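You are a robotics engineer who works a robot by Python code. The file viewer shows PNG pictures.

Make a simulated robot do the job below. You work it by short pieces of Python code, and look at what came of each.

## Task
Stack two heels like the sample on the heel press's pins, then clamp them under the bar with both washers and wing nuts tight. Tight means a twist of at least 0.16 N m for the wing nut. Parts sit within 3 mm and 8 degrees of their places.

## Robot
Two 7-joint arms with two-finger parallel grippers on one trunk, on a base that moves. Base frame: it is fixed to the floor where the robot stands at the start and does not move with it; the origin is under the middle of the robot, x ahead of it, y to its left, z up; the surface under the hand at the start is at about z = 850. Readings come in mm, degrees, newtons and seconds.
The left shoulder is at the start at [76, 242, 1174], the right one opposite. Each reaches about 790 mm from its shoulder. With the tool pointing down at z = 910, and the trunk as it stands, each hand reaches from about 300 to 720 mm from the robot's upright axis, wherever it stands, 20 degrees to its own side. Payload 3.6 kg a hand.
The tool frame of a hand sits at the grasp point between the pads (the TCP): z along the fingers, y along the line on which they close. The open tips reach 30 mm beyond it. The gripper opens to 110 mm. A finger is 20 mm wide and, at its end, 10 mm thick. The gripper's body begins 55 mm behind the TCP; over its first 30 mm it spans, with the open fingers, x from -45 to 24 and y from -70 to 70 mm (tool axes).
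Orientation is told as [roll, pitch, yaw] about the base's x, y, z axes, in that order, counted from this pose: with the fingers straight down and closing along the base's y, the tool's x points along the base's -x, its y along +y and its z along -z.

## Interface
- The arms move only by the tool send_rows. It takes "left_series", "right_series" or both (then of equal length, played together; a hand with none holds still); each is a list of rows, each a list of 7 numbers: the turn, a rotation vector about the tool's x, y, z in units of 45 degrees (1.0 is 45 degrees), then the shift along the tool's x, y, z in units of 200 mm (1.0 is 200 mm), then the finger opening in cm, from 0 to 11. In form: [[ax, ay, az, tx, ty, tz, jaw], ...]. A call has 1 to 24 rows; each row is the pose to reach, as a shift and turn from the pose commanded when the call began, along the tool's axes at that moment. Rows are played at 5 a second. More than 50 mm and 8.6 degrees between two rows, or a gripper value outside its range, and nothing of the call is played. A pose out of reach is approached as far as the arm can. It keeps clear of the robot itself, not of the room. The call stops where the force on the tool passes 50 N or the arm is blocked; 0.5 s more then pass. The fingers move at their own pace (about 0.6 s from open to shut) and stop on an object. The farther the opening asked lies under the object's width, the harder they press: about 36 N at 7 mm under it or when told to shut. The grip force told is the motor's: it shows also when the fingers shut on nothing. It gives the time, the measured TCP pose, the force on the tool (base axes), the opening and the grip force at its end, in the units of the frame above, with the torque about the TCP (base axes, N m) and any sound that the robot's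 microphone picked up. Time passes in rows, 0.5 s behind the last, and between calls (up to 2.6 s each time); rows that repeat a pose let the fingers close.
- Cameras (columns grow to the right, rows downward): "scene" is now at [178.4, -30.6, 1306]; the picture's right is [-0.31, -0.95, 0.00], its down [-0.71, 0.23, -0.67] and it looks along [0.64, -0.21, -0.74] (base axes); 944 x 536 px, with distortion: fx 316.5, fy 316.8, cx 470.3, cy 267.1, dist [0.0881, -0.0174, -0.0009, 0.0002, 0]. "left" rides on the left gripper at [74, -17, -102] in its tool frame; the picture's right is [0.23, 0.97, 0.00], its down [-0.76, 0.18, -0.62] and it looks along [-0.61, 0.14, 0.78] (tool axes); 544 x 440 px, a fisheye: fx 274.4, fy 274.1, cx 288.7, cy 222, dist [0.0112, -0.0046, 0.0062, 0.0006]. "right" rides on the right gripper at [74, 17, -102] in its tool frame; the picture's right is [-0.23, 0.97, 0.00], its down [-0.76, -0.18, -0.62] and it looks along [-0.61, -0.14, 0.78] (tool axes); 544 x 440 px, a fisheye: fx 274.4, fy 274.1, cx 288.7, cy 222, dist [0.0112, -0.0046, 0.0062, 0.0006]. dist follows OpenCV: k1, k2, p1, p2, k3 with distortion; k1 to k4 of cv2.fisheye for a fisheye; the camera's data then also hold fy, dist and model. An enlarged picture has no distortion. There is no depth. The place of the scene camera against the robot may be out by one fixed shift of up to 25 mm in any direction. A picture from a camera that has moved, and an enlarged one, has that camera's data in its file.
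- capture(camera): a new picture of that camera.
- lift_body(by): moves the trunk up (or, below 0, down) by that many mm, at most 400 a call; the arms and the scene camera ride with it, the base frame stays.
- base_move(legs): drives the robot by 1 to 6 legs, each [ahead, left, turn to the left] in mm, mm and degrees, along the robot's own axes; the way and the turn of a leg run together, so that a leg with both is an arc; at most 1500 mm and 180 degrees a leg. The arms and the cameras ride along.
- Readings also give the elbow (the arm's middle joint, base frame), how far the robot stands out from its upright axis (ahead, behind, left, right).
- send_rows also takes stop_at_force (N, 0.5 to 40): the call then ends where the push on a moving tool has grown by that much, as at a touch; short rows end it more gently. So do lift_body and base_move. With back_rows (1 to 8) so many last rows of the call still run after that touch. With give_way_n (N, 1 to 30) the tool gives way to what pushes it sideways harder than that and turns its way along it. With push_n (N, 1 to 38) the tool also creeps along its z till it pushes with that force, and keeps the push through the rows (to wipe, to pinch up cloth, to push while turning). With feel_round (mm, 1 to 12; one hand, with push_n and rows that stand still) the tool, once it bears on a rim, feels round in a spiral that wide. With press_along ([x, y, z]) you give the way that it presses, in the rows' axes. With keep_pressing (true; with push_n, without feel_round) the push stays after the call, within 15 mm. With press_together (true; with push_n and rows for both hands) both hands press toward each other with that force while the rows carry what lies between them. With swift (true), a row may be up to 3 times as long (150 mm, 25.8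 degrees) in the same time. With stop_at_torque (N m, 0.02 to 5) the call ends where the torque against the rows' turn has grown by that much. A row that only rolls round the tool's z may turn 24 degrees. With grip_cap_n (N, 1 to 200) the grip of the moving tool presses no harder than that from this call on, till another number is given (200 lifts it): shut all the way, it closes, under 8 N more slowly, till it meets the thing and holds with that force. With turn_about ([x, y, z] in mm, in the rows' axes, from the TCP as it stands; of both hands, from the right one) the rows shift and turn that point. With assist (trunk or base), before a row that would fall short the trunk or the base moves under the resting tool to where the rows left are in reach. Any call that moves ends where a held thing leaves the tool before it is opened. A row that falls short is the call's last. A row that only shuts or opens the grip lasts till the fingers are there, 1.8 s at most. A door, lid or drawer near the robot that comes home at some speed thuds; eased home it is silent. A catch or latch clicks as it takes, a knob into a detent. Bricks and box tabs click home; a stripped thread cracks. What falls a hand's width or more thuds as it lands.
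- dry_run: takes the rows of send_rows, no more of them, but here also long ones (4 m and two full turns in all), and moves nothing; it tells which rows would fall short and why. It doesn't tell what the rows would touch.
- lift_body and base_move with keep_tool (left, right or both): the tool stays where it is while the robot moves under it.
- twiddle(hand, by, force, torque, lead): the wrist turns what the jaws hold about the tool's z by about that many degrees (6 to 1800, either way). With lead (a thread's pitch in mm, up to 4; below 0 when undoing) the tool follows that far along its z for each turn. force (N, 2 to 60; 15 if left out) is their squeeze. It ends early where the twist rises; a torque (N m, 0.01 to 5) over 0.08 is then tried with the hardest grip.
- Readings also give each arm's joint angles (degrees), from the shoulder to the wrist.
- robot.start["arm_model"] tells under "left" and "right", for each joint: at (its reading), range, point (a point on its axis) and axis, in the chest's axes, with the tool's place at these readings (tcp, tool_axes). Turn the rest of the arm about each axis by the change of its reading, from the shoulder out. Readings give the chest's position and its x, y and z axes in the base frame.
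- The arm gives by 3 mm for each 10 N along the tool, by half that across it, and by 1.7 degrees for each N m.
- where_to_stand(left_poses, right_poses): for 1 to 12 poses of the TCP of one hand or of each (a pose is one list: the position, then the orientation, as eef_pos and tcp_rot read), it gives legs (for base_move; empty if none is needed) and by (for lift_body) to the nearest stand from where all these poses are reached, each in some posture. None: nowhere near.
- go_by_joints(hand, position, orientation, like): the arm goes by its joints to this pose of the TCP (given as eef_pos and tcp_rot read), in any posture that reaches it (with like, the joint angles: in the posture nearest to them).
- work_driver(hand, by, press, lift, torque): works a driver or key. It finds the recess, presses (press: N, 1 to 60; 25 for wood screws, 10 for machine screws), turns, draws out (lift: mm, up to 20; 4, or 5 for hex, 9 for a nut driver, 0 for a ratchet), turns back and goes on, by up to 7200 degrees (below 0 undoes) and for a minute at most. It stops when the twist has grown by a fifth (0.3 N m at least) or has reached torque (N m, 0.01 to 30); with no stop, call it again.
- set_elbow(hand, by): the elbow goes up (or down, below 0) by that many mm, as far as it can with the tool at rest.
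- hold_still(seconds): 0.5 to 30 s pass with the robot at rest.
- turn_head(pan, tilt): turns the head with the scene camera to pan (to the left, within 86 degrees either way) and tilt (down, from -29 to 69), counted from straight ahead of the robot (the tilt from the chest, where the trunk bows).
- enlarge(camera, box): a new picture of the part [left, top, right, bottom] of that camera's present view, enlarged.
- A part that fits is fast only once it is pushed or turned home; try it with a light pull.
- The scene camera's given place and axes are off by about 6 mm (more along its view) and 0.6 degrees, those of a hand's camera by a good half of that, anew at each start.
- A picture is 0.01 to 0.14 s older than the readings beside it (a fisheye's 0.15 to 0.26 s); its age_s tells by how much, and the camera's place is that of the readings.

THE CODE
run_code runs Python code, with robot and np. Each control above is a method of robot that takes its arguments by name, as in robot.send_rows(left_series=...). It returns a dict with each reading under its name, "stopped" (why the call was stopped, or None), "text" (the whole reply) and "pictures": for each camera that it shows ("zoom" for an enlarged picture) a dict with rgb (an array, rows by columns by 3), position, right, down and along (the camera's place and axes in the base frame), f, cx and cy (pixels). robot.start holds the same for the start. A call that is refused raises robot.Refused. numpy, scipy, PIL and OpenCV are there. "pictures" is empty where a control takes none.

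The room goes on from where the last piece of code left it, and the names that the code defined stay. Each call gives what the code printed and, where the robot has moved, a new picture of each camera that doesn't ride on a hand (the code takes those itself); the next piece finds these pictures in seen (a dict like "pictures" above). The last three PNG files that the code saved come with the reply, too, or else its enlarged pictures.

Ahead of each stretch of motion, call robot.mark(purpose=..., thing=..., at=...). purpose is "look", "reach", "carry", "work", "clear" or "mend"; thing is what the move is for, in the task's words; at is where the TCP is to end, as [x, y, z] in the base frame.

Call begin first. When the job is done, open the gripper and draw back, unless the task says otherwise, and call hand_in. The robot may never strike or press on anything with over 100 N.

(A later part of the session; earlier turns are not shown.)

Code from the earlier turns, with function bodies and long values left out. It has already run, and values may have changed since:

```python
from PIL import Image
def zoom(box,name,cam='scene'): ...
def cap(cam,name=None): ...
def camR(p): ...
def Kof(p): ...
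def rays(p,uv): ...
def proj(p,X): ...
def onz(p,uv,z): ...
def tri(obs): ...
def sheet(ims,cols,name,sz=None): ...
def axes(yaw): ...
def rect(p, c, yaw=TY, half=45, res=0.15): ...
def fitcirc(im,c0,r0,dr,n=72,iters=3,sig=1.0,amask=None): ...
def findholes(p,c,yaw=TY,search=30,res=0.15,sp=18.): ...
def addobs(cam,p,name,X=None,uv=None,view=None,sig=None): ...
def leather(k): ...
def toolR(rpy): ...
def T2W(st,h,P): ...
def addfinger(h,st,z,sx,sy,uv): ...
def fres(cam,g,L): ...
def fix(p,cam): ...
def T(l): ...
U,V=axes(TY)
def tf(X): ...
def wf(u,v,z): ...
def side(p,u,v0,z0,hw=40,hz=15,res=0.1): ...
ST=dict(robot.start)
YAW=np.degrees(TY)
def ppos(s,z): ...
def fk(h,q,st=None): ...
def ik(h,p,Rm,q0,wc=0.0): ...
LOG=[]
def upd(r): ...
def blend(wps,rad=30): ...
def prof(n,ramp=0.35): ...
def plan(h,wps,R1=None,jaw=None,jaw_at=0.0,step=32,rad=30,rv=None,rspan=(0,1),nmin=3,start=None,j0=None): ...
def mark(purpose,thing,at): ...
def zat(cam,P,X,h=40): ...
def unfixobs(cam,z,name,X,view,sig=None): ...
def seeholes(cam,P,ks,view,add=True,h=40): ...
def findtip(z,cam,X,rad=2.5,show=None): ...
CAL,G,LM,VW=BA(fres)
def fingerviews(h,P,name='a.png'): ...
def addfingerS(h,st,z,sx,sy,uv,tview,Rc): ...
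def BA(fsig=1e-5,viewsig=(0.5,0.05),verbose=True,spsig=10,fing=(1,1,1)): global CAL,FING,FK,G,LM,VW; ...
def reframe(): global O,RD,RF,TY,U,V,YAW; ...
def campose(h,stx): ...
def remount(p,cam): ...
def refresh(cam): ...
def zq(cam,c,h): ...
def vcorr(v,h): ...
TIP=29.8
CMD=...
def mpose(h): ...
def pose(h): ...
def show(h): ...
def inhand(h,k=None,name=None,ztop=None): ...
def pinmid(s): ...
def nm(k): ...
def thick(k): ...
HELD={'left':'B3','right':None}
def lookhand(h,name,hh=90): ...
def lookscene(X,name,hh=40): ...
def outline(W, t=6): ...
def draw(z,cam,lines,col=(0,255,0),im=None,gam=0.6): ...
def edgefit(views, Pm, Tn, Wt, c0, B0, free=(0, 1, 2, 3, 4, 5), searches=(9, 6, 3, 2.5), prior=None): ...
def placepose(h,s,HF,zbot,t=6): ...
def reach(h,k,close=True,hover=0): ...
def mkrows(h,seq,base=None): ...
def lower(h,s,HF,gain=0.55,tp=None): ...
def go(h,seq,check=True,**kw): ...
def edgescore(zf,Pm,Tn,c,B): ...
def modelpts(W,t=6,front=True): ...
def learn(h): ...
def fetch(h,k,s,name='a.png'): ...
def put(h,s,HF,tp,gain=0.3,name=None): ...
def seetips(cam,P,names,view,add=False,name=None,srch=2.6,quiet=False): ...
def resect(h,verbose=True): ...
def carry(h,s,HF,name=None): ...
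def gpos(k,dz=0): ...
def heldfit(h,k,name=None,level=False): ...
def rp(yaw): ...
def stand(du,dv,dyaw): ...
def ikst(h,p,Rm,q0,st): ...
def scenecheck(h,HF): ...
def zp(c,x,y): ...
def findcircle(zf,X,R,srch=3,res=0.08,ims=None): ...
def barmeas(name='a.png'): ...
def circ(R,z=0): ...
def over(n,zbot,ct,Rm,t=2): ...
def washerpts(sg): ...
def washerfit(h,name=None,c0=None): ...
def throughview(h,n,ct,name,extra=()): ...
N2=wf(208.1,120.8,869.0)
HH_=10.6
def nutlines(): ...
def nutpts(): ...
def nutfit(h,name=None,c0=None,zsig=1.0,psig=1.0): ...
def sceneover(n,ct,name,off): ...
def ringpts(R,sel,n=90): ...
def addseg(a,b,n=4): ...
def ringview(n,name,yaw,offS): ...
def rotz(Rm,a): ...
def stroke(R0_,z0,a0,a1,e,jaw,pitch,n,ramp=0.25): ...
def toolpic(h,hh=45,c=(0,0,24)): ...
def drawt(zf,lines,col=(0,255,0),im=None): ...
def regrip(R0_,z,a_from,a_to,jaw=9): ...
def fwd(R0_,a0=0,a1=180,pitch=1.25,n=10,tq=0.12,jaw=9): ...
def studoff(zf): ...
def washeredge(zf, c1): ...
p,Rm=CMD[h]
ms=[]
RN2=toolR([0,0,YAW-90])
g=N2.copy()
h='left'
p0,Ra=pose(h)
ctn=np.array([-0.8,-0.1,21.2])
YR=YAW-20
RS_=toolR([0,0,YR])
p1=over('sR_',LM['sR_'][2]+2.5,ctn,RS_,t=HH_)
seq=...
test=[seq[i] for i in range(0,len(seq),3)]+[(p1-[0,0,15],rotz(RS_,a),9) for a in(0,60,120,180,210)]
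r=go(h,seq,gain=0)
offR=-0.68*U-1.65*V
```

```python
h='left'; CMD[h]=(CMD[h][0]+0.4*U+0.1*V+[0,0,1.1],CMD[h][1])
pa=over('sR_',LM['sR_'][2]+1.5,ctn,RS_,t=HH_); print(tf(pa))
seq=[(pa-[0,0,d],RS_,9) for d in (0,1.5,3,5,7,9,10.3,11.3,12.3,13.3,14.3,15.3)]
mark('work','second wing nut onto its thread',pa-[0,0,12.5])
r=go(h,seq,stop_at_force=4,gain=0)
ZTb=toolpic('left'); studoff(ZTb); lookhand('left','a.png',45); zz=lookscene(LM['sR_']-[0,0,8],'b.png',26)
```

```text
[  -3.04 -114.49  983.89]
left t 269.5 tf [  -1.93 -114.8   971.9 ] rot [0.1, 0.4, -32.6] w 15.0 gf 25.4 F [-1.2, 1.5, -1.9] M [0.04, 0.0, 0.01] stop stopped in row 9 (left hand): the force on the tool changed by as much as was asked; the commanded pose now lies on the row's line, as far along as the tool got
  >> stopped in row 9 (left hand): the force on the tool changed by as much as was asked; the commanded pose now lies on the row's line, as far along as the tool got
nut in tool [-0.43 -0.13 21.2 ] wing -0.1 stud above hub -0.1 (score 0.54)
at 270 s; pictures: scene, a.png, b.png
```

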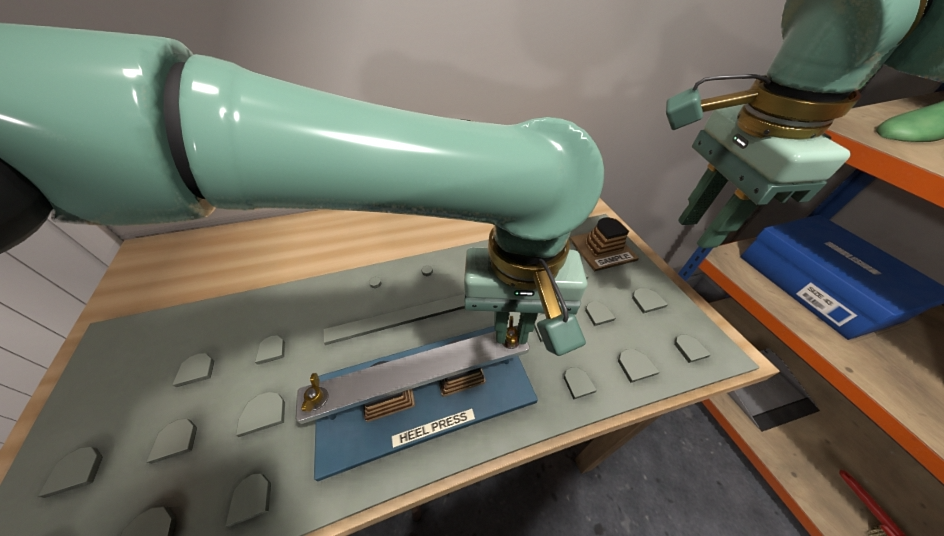

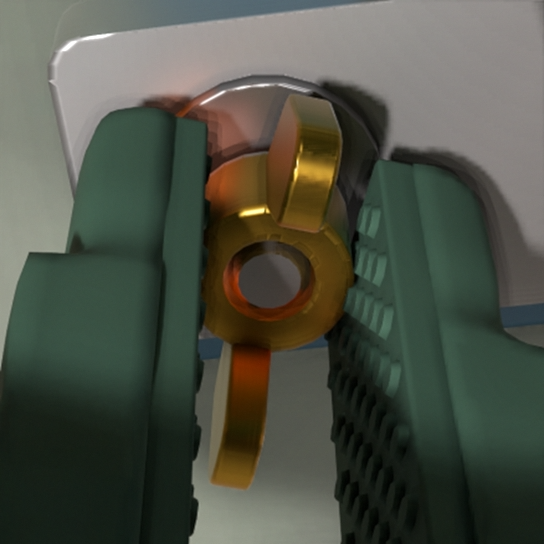

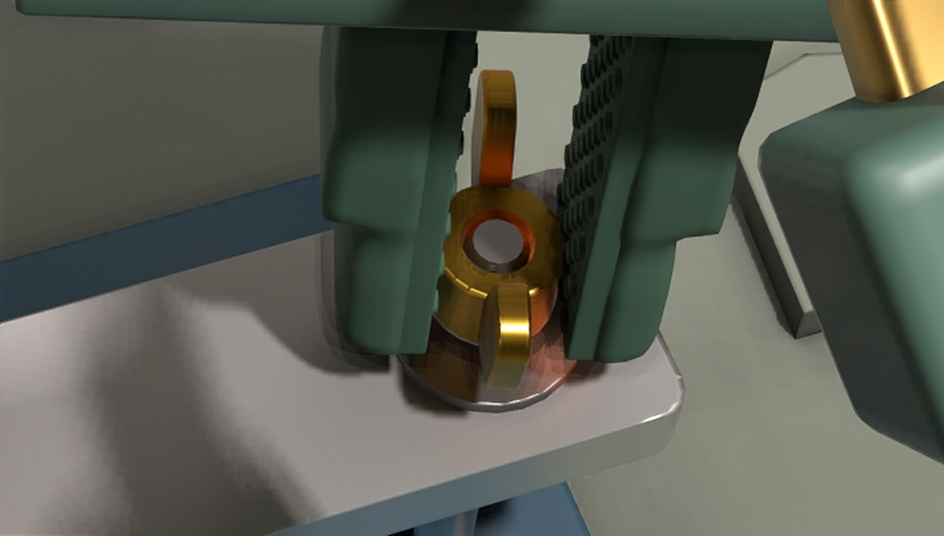

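```python
h='left'; CMD[h]=(wf(-3.04,-114.49,972.0),RS_); AX=wf(-2.8,-114.5,0); E=(-0.5,0)
mark('work','screw down the second wing nut',wf(-2.8,-114.5,967))
seq=stroke(RS_,971.5,0,180,E,9,1.25,10); r=go(h,seq,stop_at_torque=0.12,gain=0); assert not r['stopped']
E=(0,0)
for i in range(6):
    r=regrip(RS_,CMD[h][0][2]+(0.3 if i==0 else 0),180,0); assert abs(ST['left_width']-14.6)<1
    r=fwd(RS_); assert not r['stopped']
    ZT180=toolpic('left'); c1,dz=studoff(ZT180)
Image.fromarray(drawt(ZT180,[])).save('a.png'); zz=lookscene(LM['sR_']-[0,0,8],'b.png',26)
```

```text
left t 271.9 tf [  -1.02 -115.62  971.2 ] rot [-0.1, -0.2, 147.4] w 15.0 gf 25.0 F [0.7, -1.0, 1.9] M [0.0, 0.03, 0.01] stop None
   read-cmd [ 1.31 -0.95  0.33] [0.16 0.15 0.17]
left t 275.5 tf [  -1.02 -115.62  970.8 ] rot [0.2, 0.2, -32.4] w 15.0 gf 31.8 F [0.9, -0.9, 1.7] M [-0.02, 0.0, -0.01] stop None
   read-cmd [ 1.78 -1.12 -0.38] [0.26 0.12 0.37]
left t 278.0 tf [  -3.25 -114.38  970.5 ] rot [-0.2, -0.2, 147.2] w 14.9 gf 31.1 F [-3.0, -1.8, 0.6] M [0.01, 0.02, 0.0] stop None
   read-cmd [-0.45  0.12 -0.05] [ 0.26  0.12 -0.03]
nut in tool [ 0.5   0.02 21.2 ] wing 1.9 stud above hub 0.8 (score 0.55)
left t 281.6 tf [  -1.17 -114.52  971.1 ] rot [-0.1, 0.3, -32.8] w 14.9 gf 31.5 F [-0.9, 1.9, 1.4] M [0.05, 0.0, 0.03] stop None
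   read-cmd [ 1.63 -0.02  0.55] [ 0.01  0.32 -0.03]
left t 284.0 tf [  -1.33 -114.25  971.  ] rot [-0.2, -0.3, 147.5] w 14.9 gf 31.3 F [-2.2, 1.5, 1.8] M [-0.07, 0.01, 0.01] stop None
   read-cmd [1.47 0.25 1.08] [0.29 0.21 0.27]
nut in tool [ 0.58 -0.16 21.2 ] wing 0.8 stud above hub 1.9 (score 0.54)
left t 287.5 tf [  -1.24 -114.23  970.6 ] rot [0.1, 0.3, -32.4] w 15.0 gf 31.1 F [-0.5, 0.7, 0.6] M [0.02, 0.01, -0.02] stop None
   read-cmd [1.56 0.27 0.68] [0.2  0.25 0.37]
left t 289.9 tf [  -0.76 -114.53  969.6 ] rot [-0.4, -0.3, 147.2] w 14.9 gf 31.2 F [0.8, -0.1, 1.9] M [-0.03, -0.02, 0.05] stop None
   read-cmd [ 2.04 -0.03  0.3 ] [ 0.48  0.14 -0.03]
nut in tool [-0.15 -0.14 21.2 ] wing 1.3 stud above hub 2.3 (score 0.53)
left t 293.4 tf [  -1.47 -115.    969.4 ] rot [0.3, 0.3, -32.6] w 15.0 gf 32.0 F [1.5, -0.3, -0.2] M [-0.05, 0.0, 0.02] stop None
   read-cmd [ 1.33 -0.5   0.1 ] [0.38 0.18 0.17]
left t 295.8 tf [  -1.59 -114.93  968.9 ] rot [-0.2, -0.6, 147.1] w 14.9 gf 31.1 F [-3.0, 1.3, -0.5] M [0.0, -0.01, 0.01] stop None
   read-cmd [ 1.21 -0.43  0.23] [ 0.39  0.49 -0.13]
nut in tool [-0.19  0.04 21.2 ] wing 3.0 stud above hub 2.9 (score 0.50)
left t 299.1 tf [  -1.76 -114.66  969.1 ] rot [-0.2, 0.4, -32.5] w 15.1 gf 19.6 F [-1.6, 1.3, -0.3] M [0.02, 0.03, 0.09] stop None
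   read-cmd [ 1.04 -0.16  0.43] [-0.05  0.44  0.27]
left t 301.5 tf [  -1.82 -115.29  968.8 ] rot [0.1, -0.2, 147.4] w 14.9 gf 31.2 F [0.3, -1.3, -0.4] M [0.05, -0.02, 0.05] stop None
   read-cmd [ 0.98 -0.79  0.75] [-0.03  0.22  0.17]
nut in tool [-0.42 -0.04 21.2 ] wing 2.8 stud above hub 3.3 (score 0.52)
left t 305.0 tf [  -2.27 -115.08  968.7 ] rot [0.1, 0.4, -32.3] w 14.9 gf 31.4 F [-2.0, -1.9, 1.4] M [0.02, -0.01, 0.01] stop None
   read-cmd [ 0.53 -0.58  0.65] [0.23 0.34 0.47]
left t 307.4 tf [  -0.99 -113.97  966.7 ] rot [-0.1, -0.2, 147.3] w 14.9 gf 31.3 F [-1.0, -2.7, 2.6] M [-0.03, 0.03, 0.03] stop None
   read-cmd [ 1.81  0.53 -0.72] [0.16 0.15 0.07]
nut in tool [-0.57 -0.25 21.2 ] wing 4.2 stud above hub 4.1 (score 0.50)
at 307 s; pictures: scene, a.png, b.png
```

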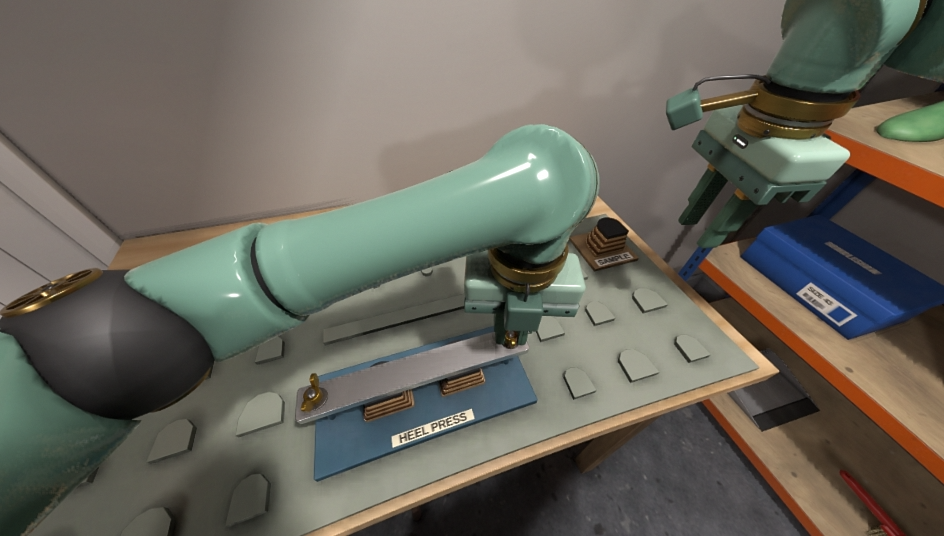

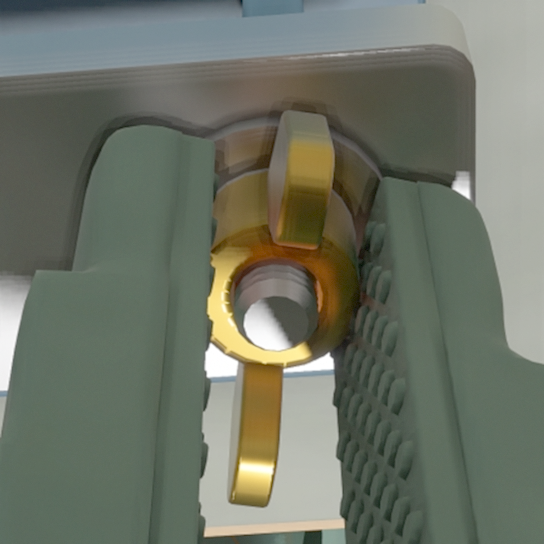

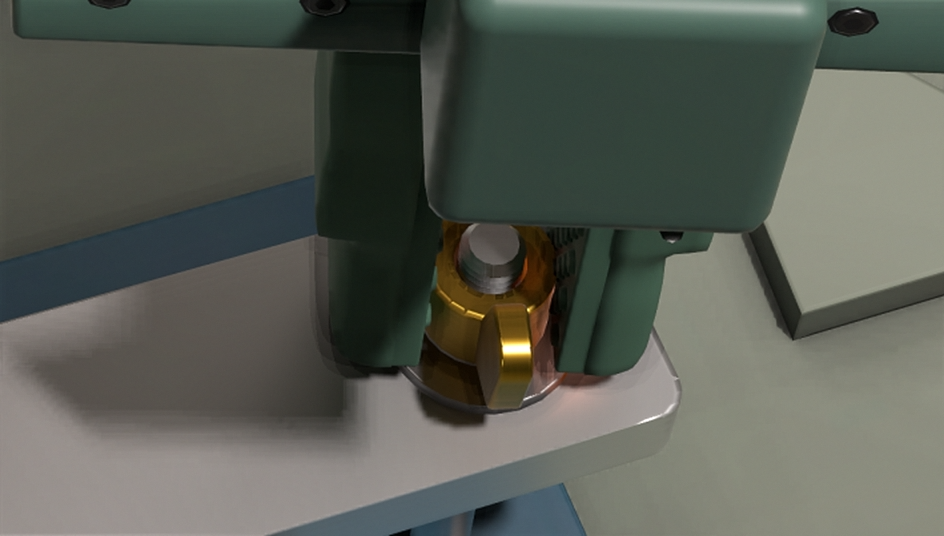

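```python
h='left'; r=regrip(RS_,CMD[h][0][2],180,18,jaw=3)
p,Rm=CMD[h]; mark('work','tighten the second wing nut',p-[0,0,0.6])
angs=[4,14,31,51,71,89,103,114,122,128,133,137,141,145,149,153,157,161,165,169,173,177,181,185]
seq=[(p-[0,0,1.25*a/360],rotz(Rm,a),3) for a in angs]
r=go(h,seq,stop_at_torque=0.27,gain=0)
print('turned',(YR-18-ST['left_tcp_rot'][2])%360)
ZT180=toolpic('left'); Image.fromarray(drawt(ZT180,[])).save('a.png'); zz=lookscene(LM['sR_']-[0,0,8],'b.png',26)
```

```text
left t 310.7 tf [  -1.16 -114.11  966.4 ] rot [0.1, 0.2, -50.5] w 13.9 gf 35.8 F [1.3, 0.4, -0.8] M [0.0, -0.03, 0.02] stop None
   read-cmd [ 1.64  0.39 -1.02] [0.2  0.1  0.27]
left t 317.1 tf [  -1.83 -113.85  966.7 ] rot [-0.2, -0.5, 127.1] w 13.9 gf 36.0 F [1.7, -0.4, -1.3] M [-0.06, -0.04, -0.06] stop stopped in row 24 (left hand): the torque grew by the amount asked; the commanded pose is now the measured one
  >> stopped in row 24 (left hand): the torque grew by the amount asked; the commanded pose is now the measured one
turned 182.12587847629956
at 317 s; pictures: scene, a.png, b.png
```

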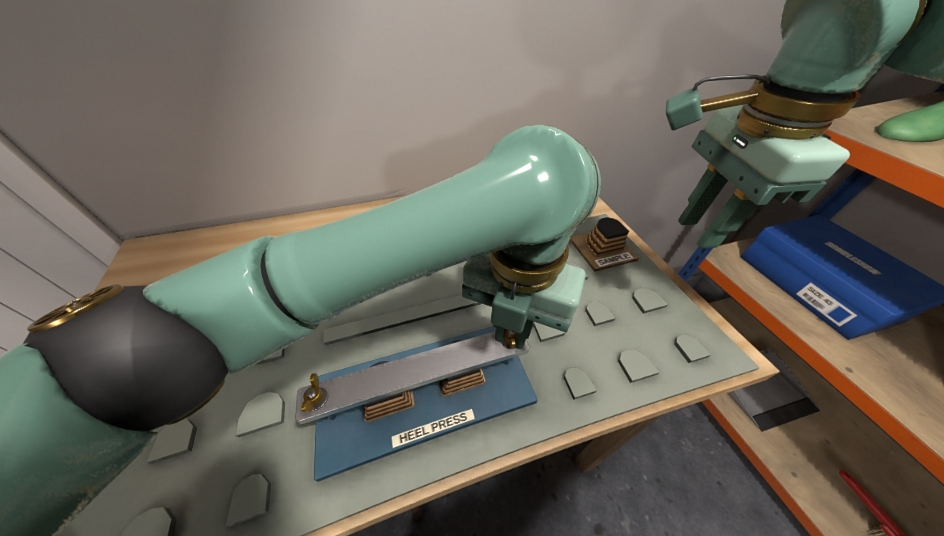

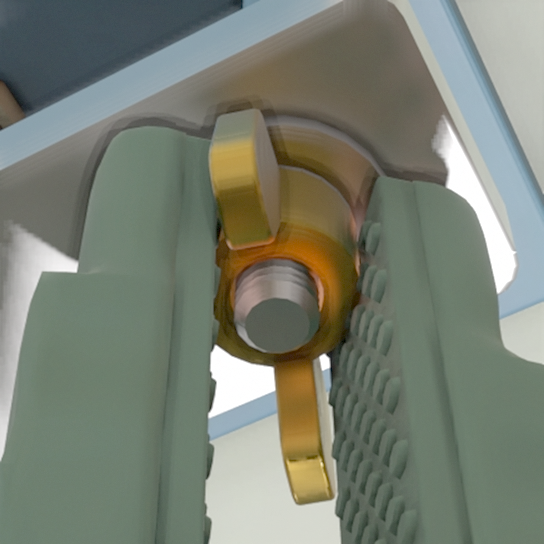

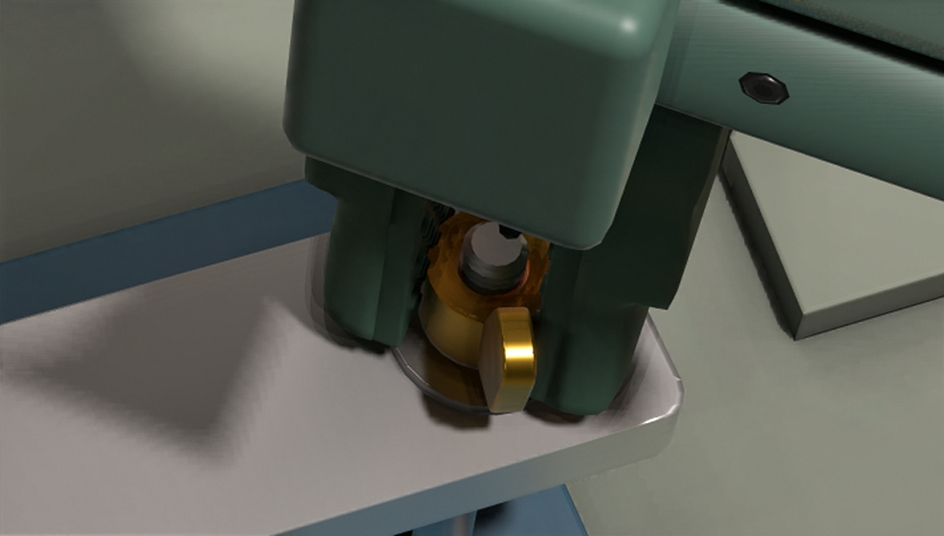

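```python
h='left'; p,Rm=CMD[h]
r=go(h,[(p,rotz(Rm,1.0),3)]*3,gain=0,check=False)
print([l for l in r['text'].split('\n') if 'mean' in l or 'moment' in l or 'sound' in l.lower()])
```

```text
left t 317.7 tf [  -1.83 -113.85  966.7 ] rot [0.0, -0.5, 126.8] w 13.9 gf 36.2 F [0.9, -0.1, -0.4] M [-0.01, -0.07, 0.21] stop None
   read-cmd [0. 0. 0.] [-0.15  0.12  0.7 ]
['left_mean force: [1.25, -0.5, -0.53]', 'left_moment: [-0.01, -0.07, 0.21]', 'right_mean force: [-0.04, 0.09, 0.31]', 'right_moment: [-0.01, 0.03, 0.0]']
at 318 s; pictures: scene
```

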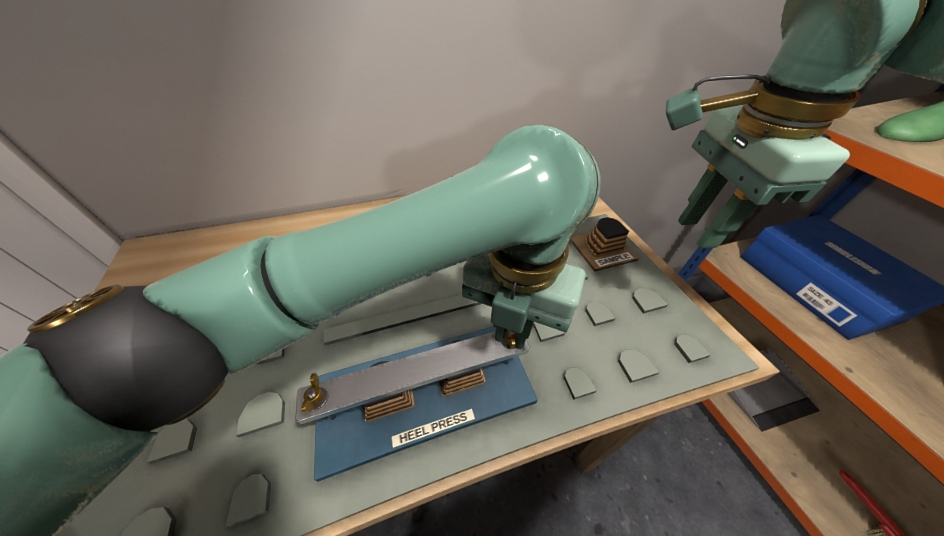

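```python
h='left'; p,Rm=CMD[h]
r=go(h,[(p,rotz(Rm,0.8),3)]*2,gain=0,check=False)
print([l for l in r['text'].split('\n') if not l.startswith(('left_','right_'))])
```

```text
left t 318.2 tf [  -1.86 -113.76  966.7 ] rot [-0.2, -0.5, 126.1] w 14.0 gf 36.3 F [1.3, -1.4, -0.3] M [-0.03, -0.01, 0.31] stop None
   read-cmd [-0.02  0.1   0.  ] [ 0.01 -0.01  0.8 ]
['time_s: 318.2', "left joints allow a turn about the tool's z of: [110.0, -290.0]", 'trunk travel left (down, up): [-293.0, 470.0]', 'robot x, y, heading: [106.4, -7.3, -12.9]', 'stands out: [466.0, 306.0, 307.0, 610.0]', 'chest position: [160.2, -21.1, 1179.3]', 'chest axes: [[0.9632, -0.2199, -0.1546], [0.2226, 0.9749, 0.0003], [0.1507, -0.0347, 0.988]]', 'head pan, tilt: [-17.8, 47.8]']
at 318 s; pictures: scene
```

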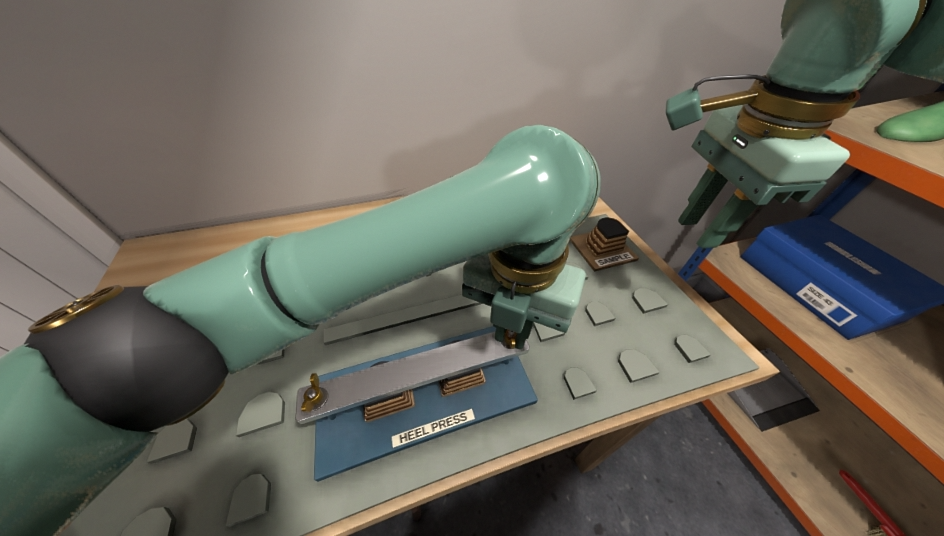

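```python
h='left'; p0,Ra=CMD[h]; w=wf(20,280,1080); mark('clear','second wing nut',w)
seq=[(p0,Ra,46)]+plan(h,[[*p0[:2],1065],w],Ra,step=38,rad=55,j0=46)
r=go(h,seq,gain=0); HELD[h]=None
zz=lookscene(wf(-5,0,915),'a.png',92)
S=refresh('scene'); ims=[]
for X in (wf(-20,48,895),wf(-20,-48,895),LM['sL_']-[0,0,8],LM['sR_']-[0,0,8]):
    z=zat('scene',S,X,36); ims.append((255*(z['rgb'][:,130:814]/255.)**0.8).astype(np.uint8))
sheet(ims,2,'b.png')
L=refresh('left'); Image.fromarray(L['rgb']).save('c.png')
print([l for t in LOG for l in t.split('\n') if any(k in l.lower() for k in('sound','thud','crack','click','heard'))])
```

```text
left t 322.4 tf [  19.27  279.24 1078.3 ] rot [-0.1, -0.4, 125.4] w 45.8 gf 0.1 F [0.3, 0.1, -0.2] M [0.0, -0.01, -0.01] stop None
   read-cmd [-0.73 -0.76 -1.7 ] [-0.13 -0.02  0.1 ]
[]
at 322 s; pictures: scene, a.png, b.png, c.png
```

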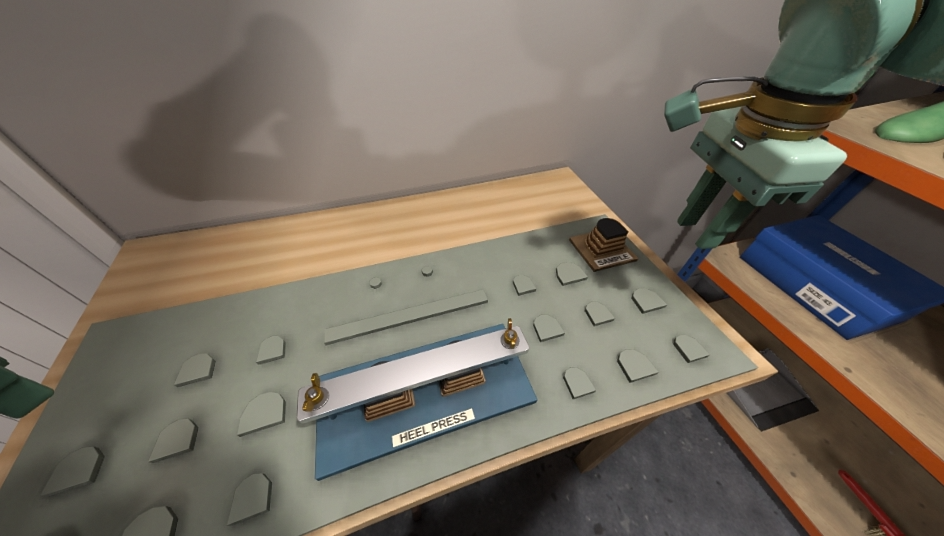

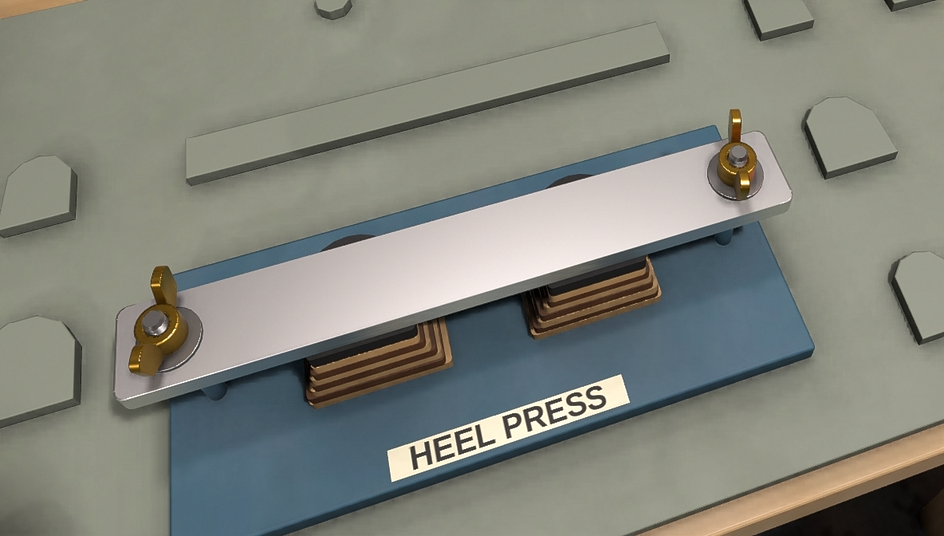

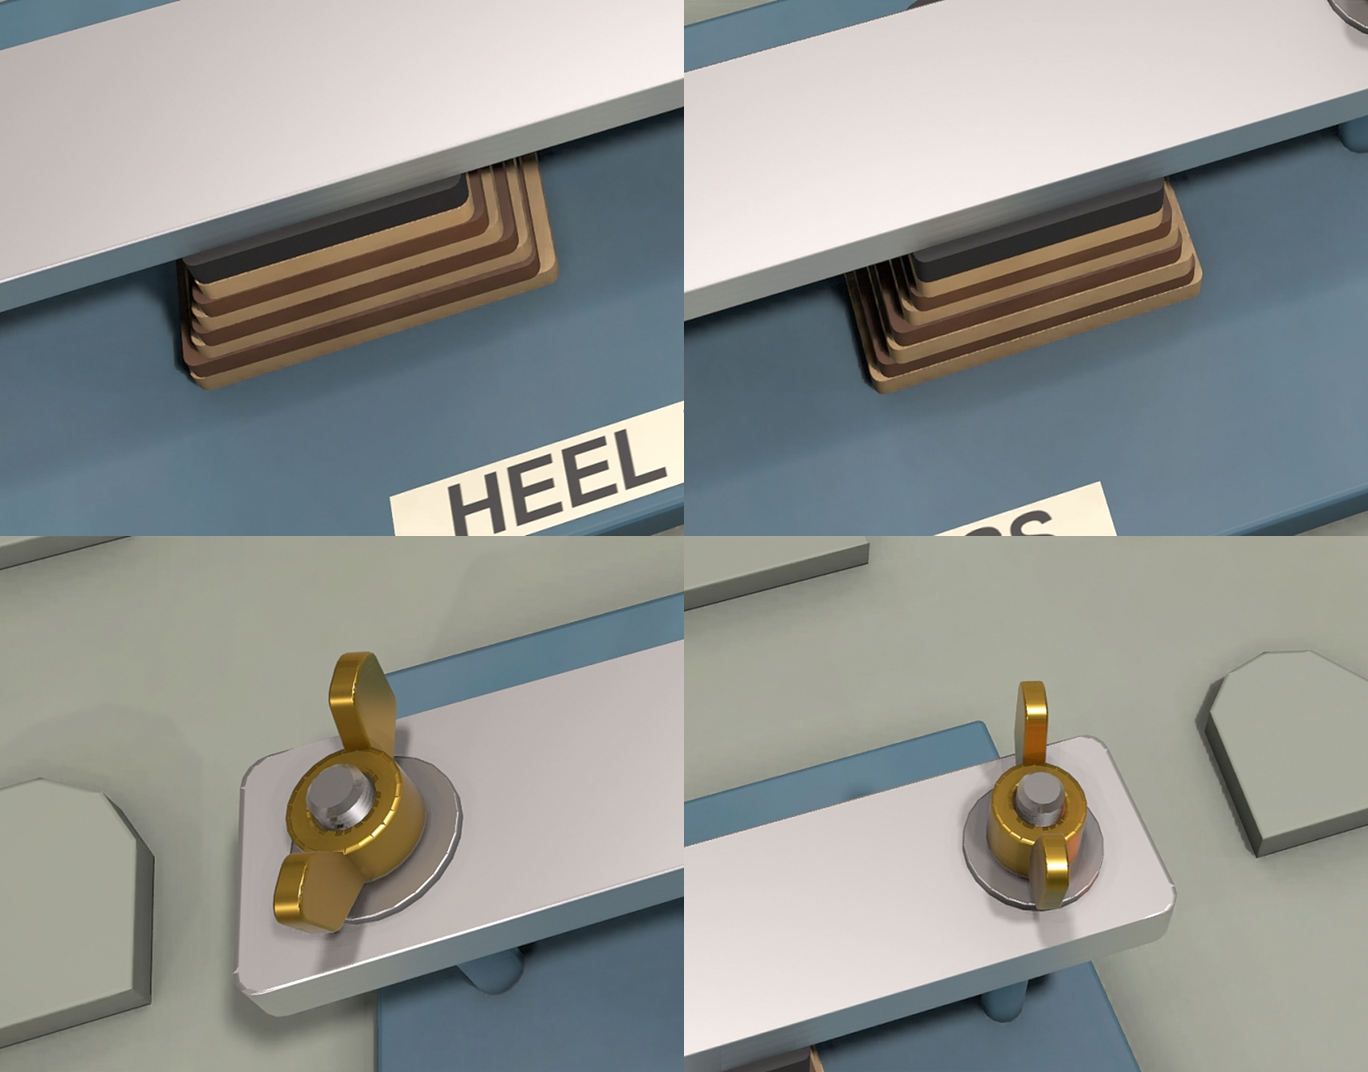

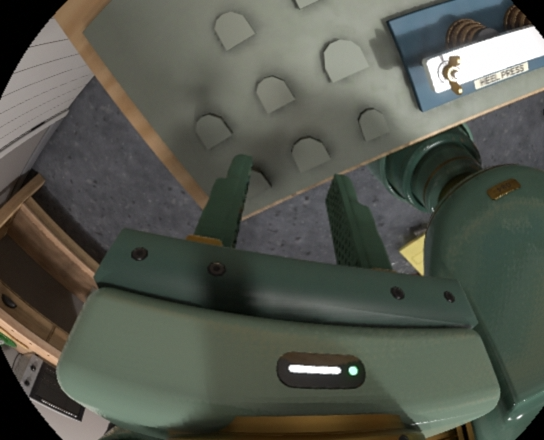

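Request:
hand_in()

```text
Handed in.
```

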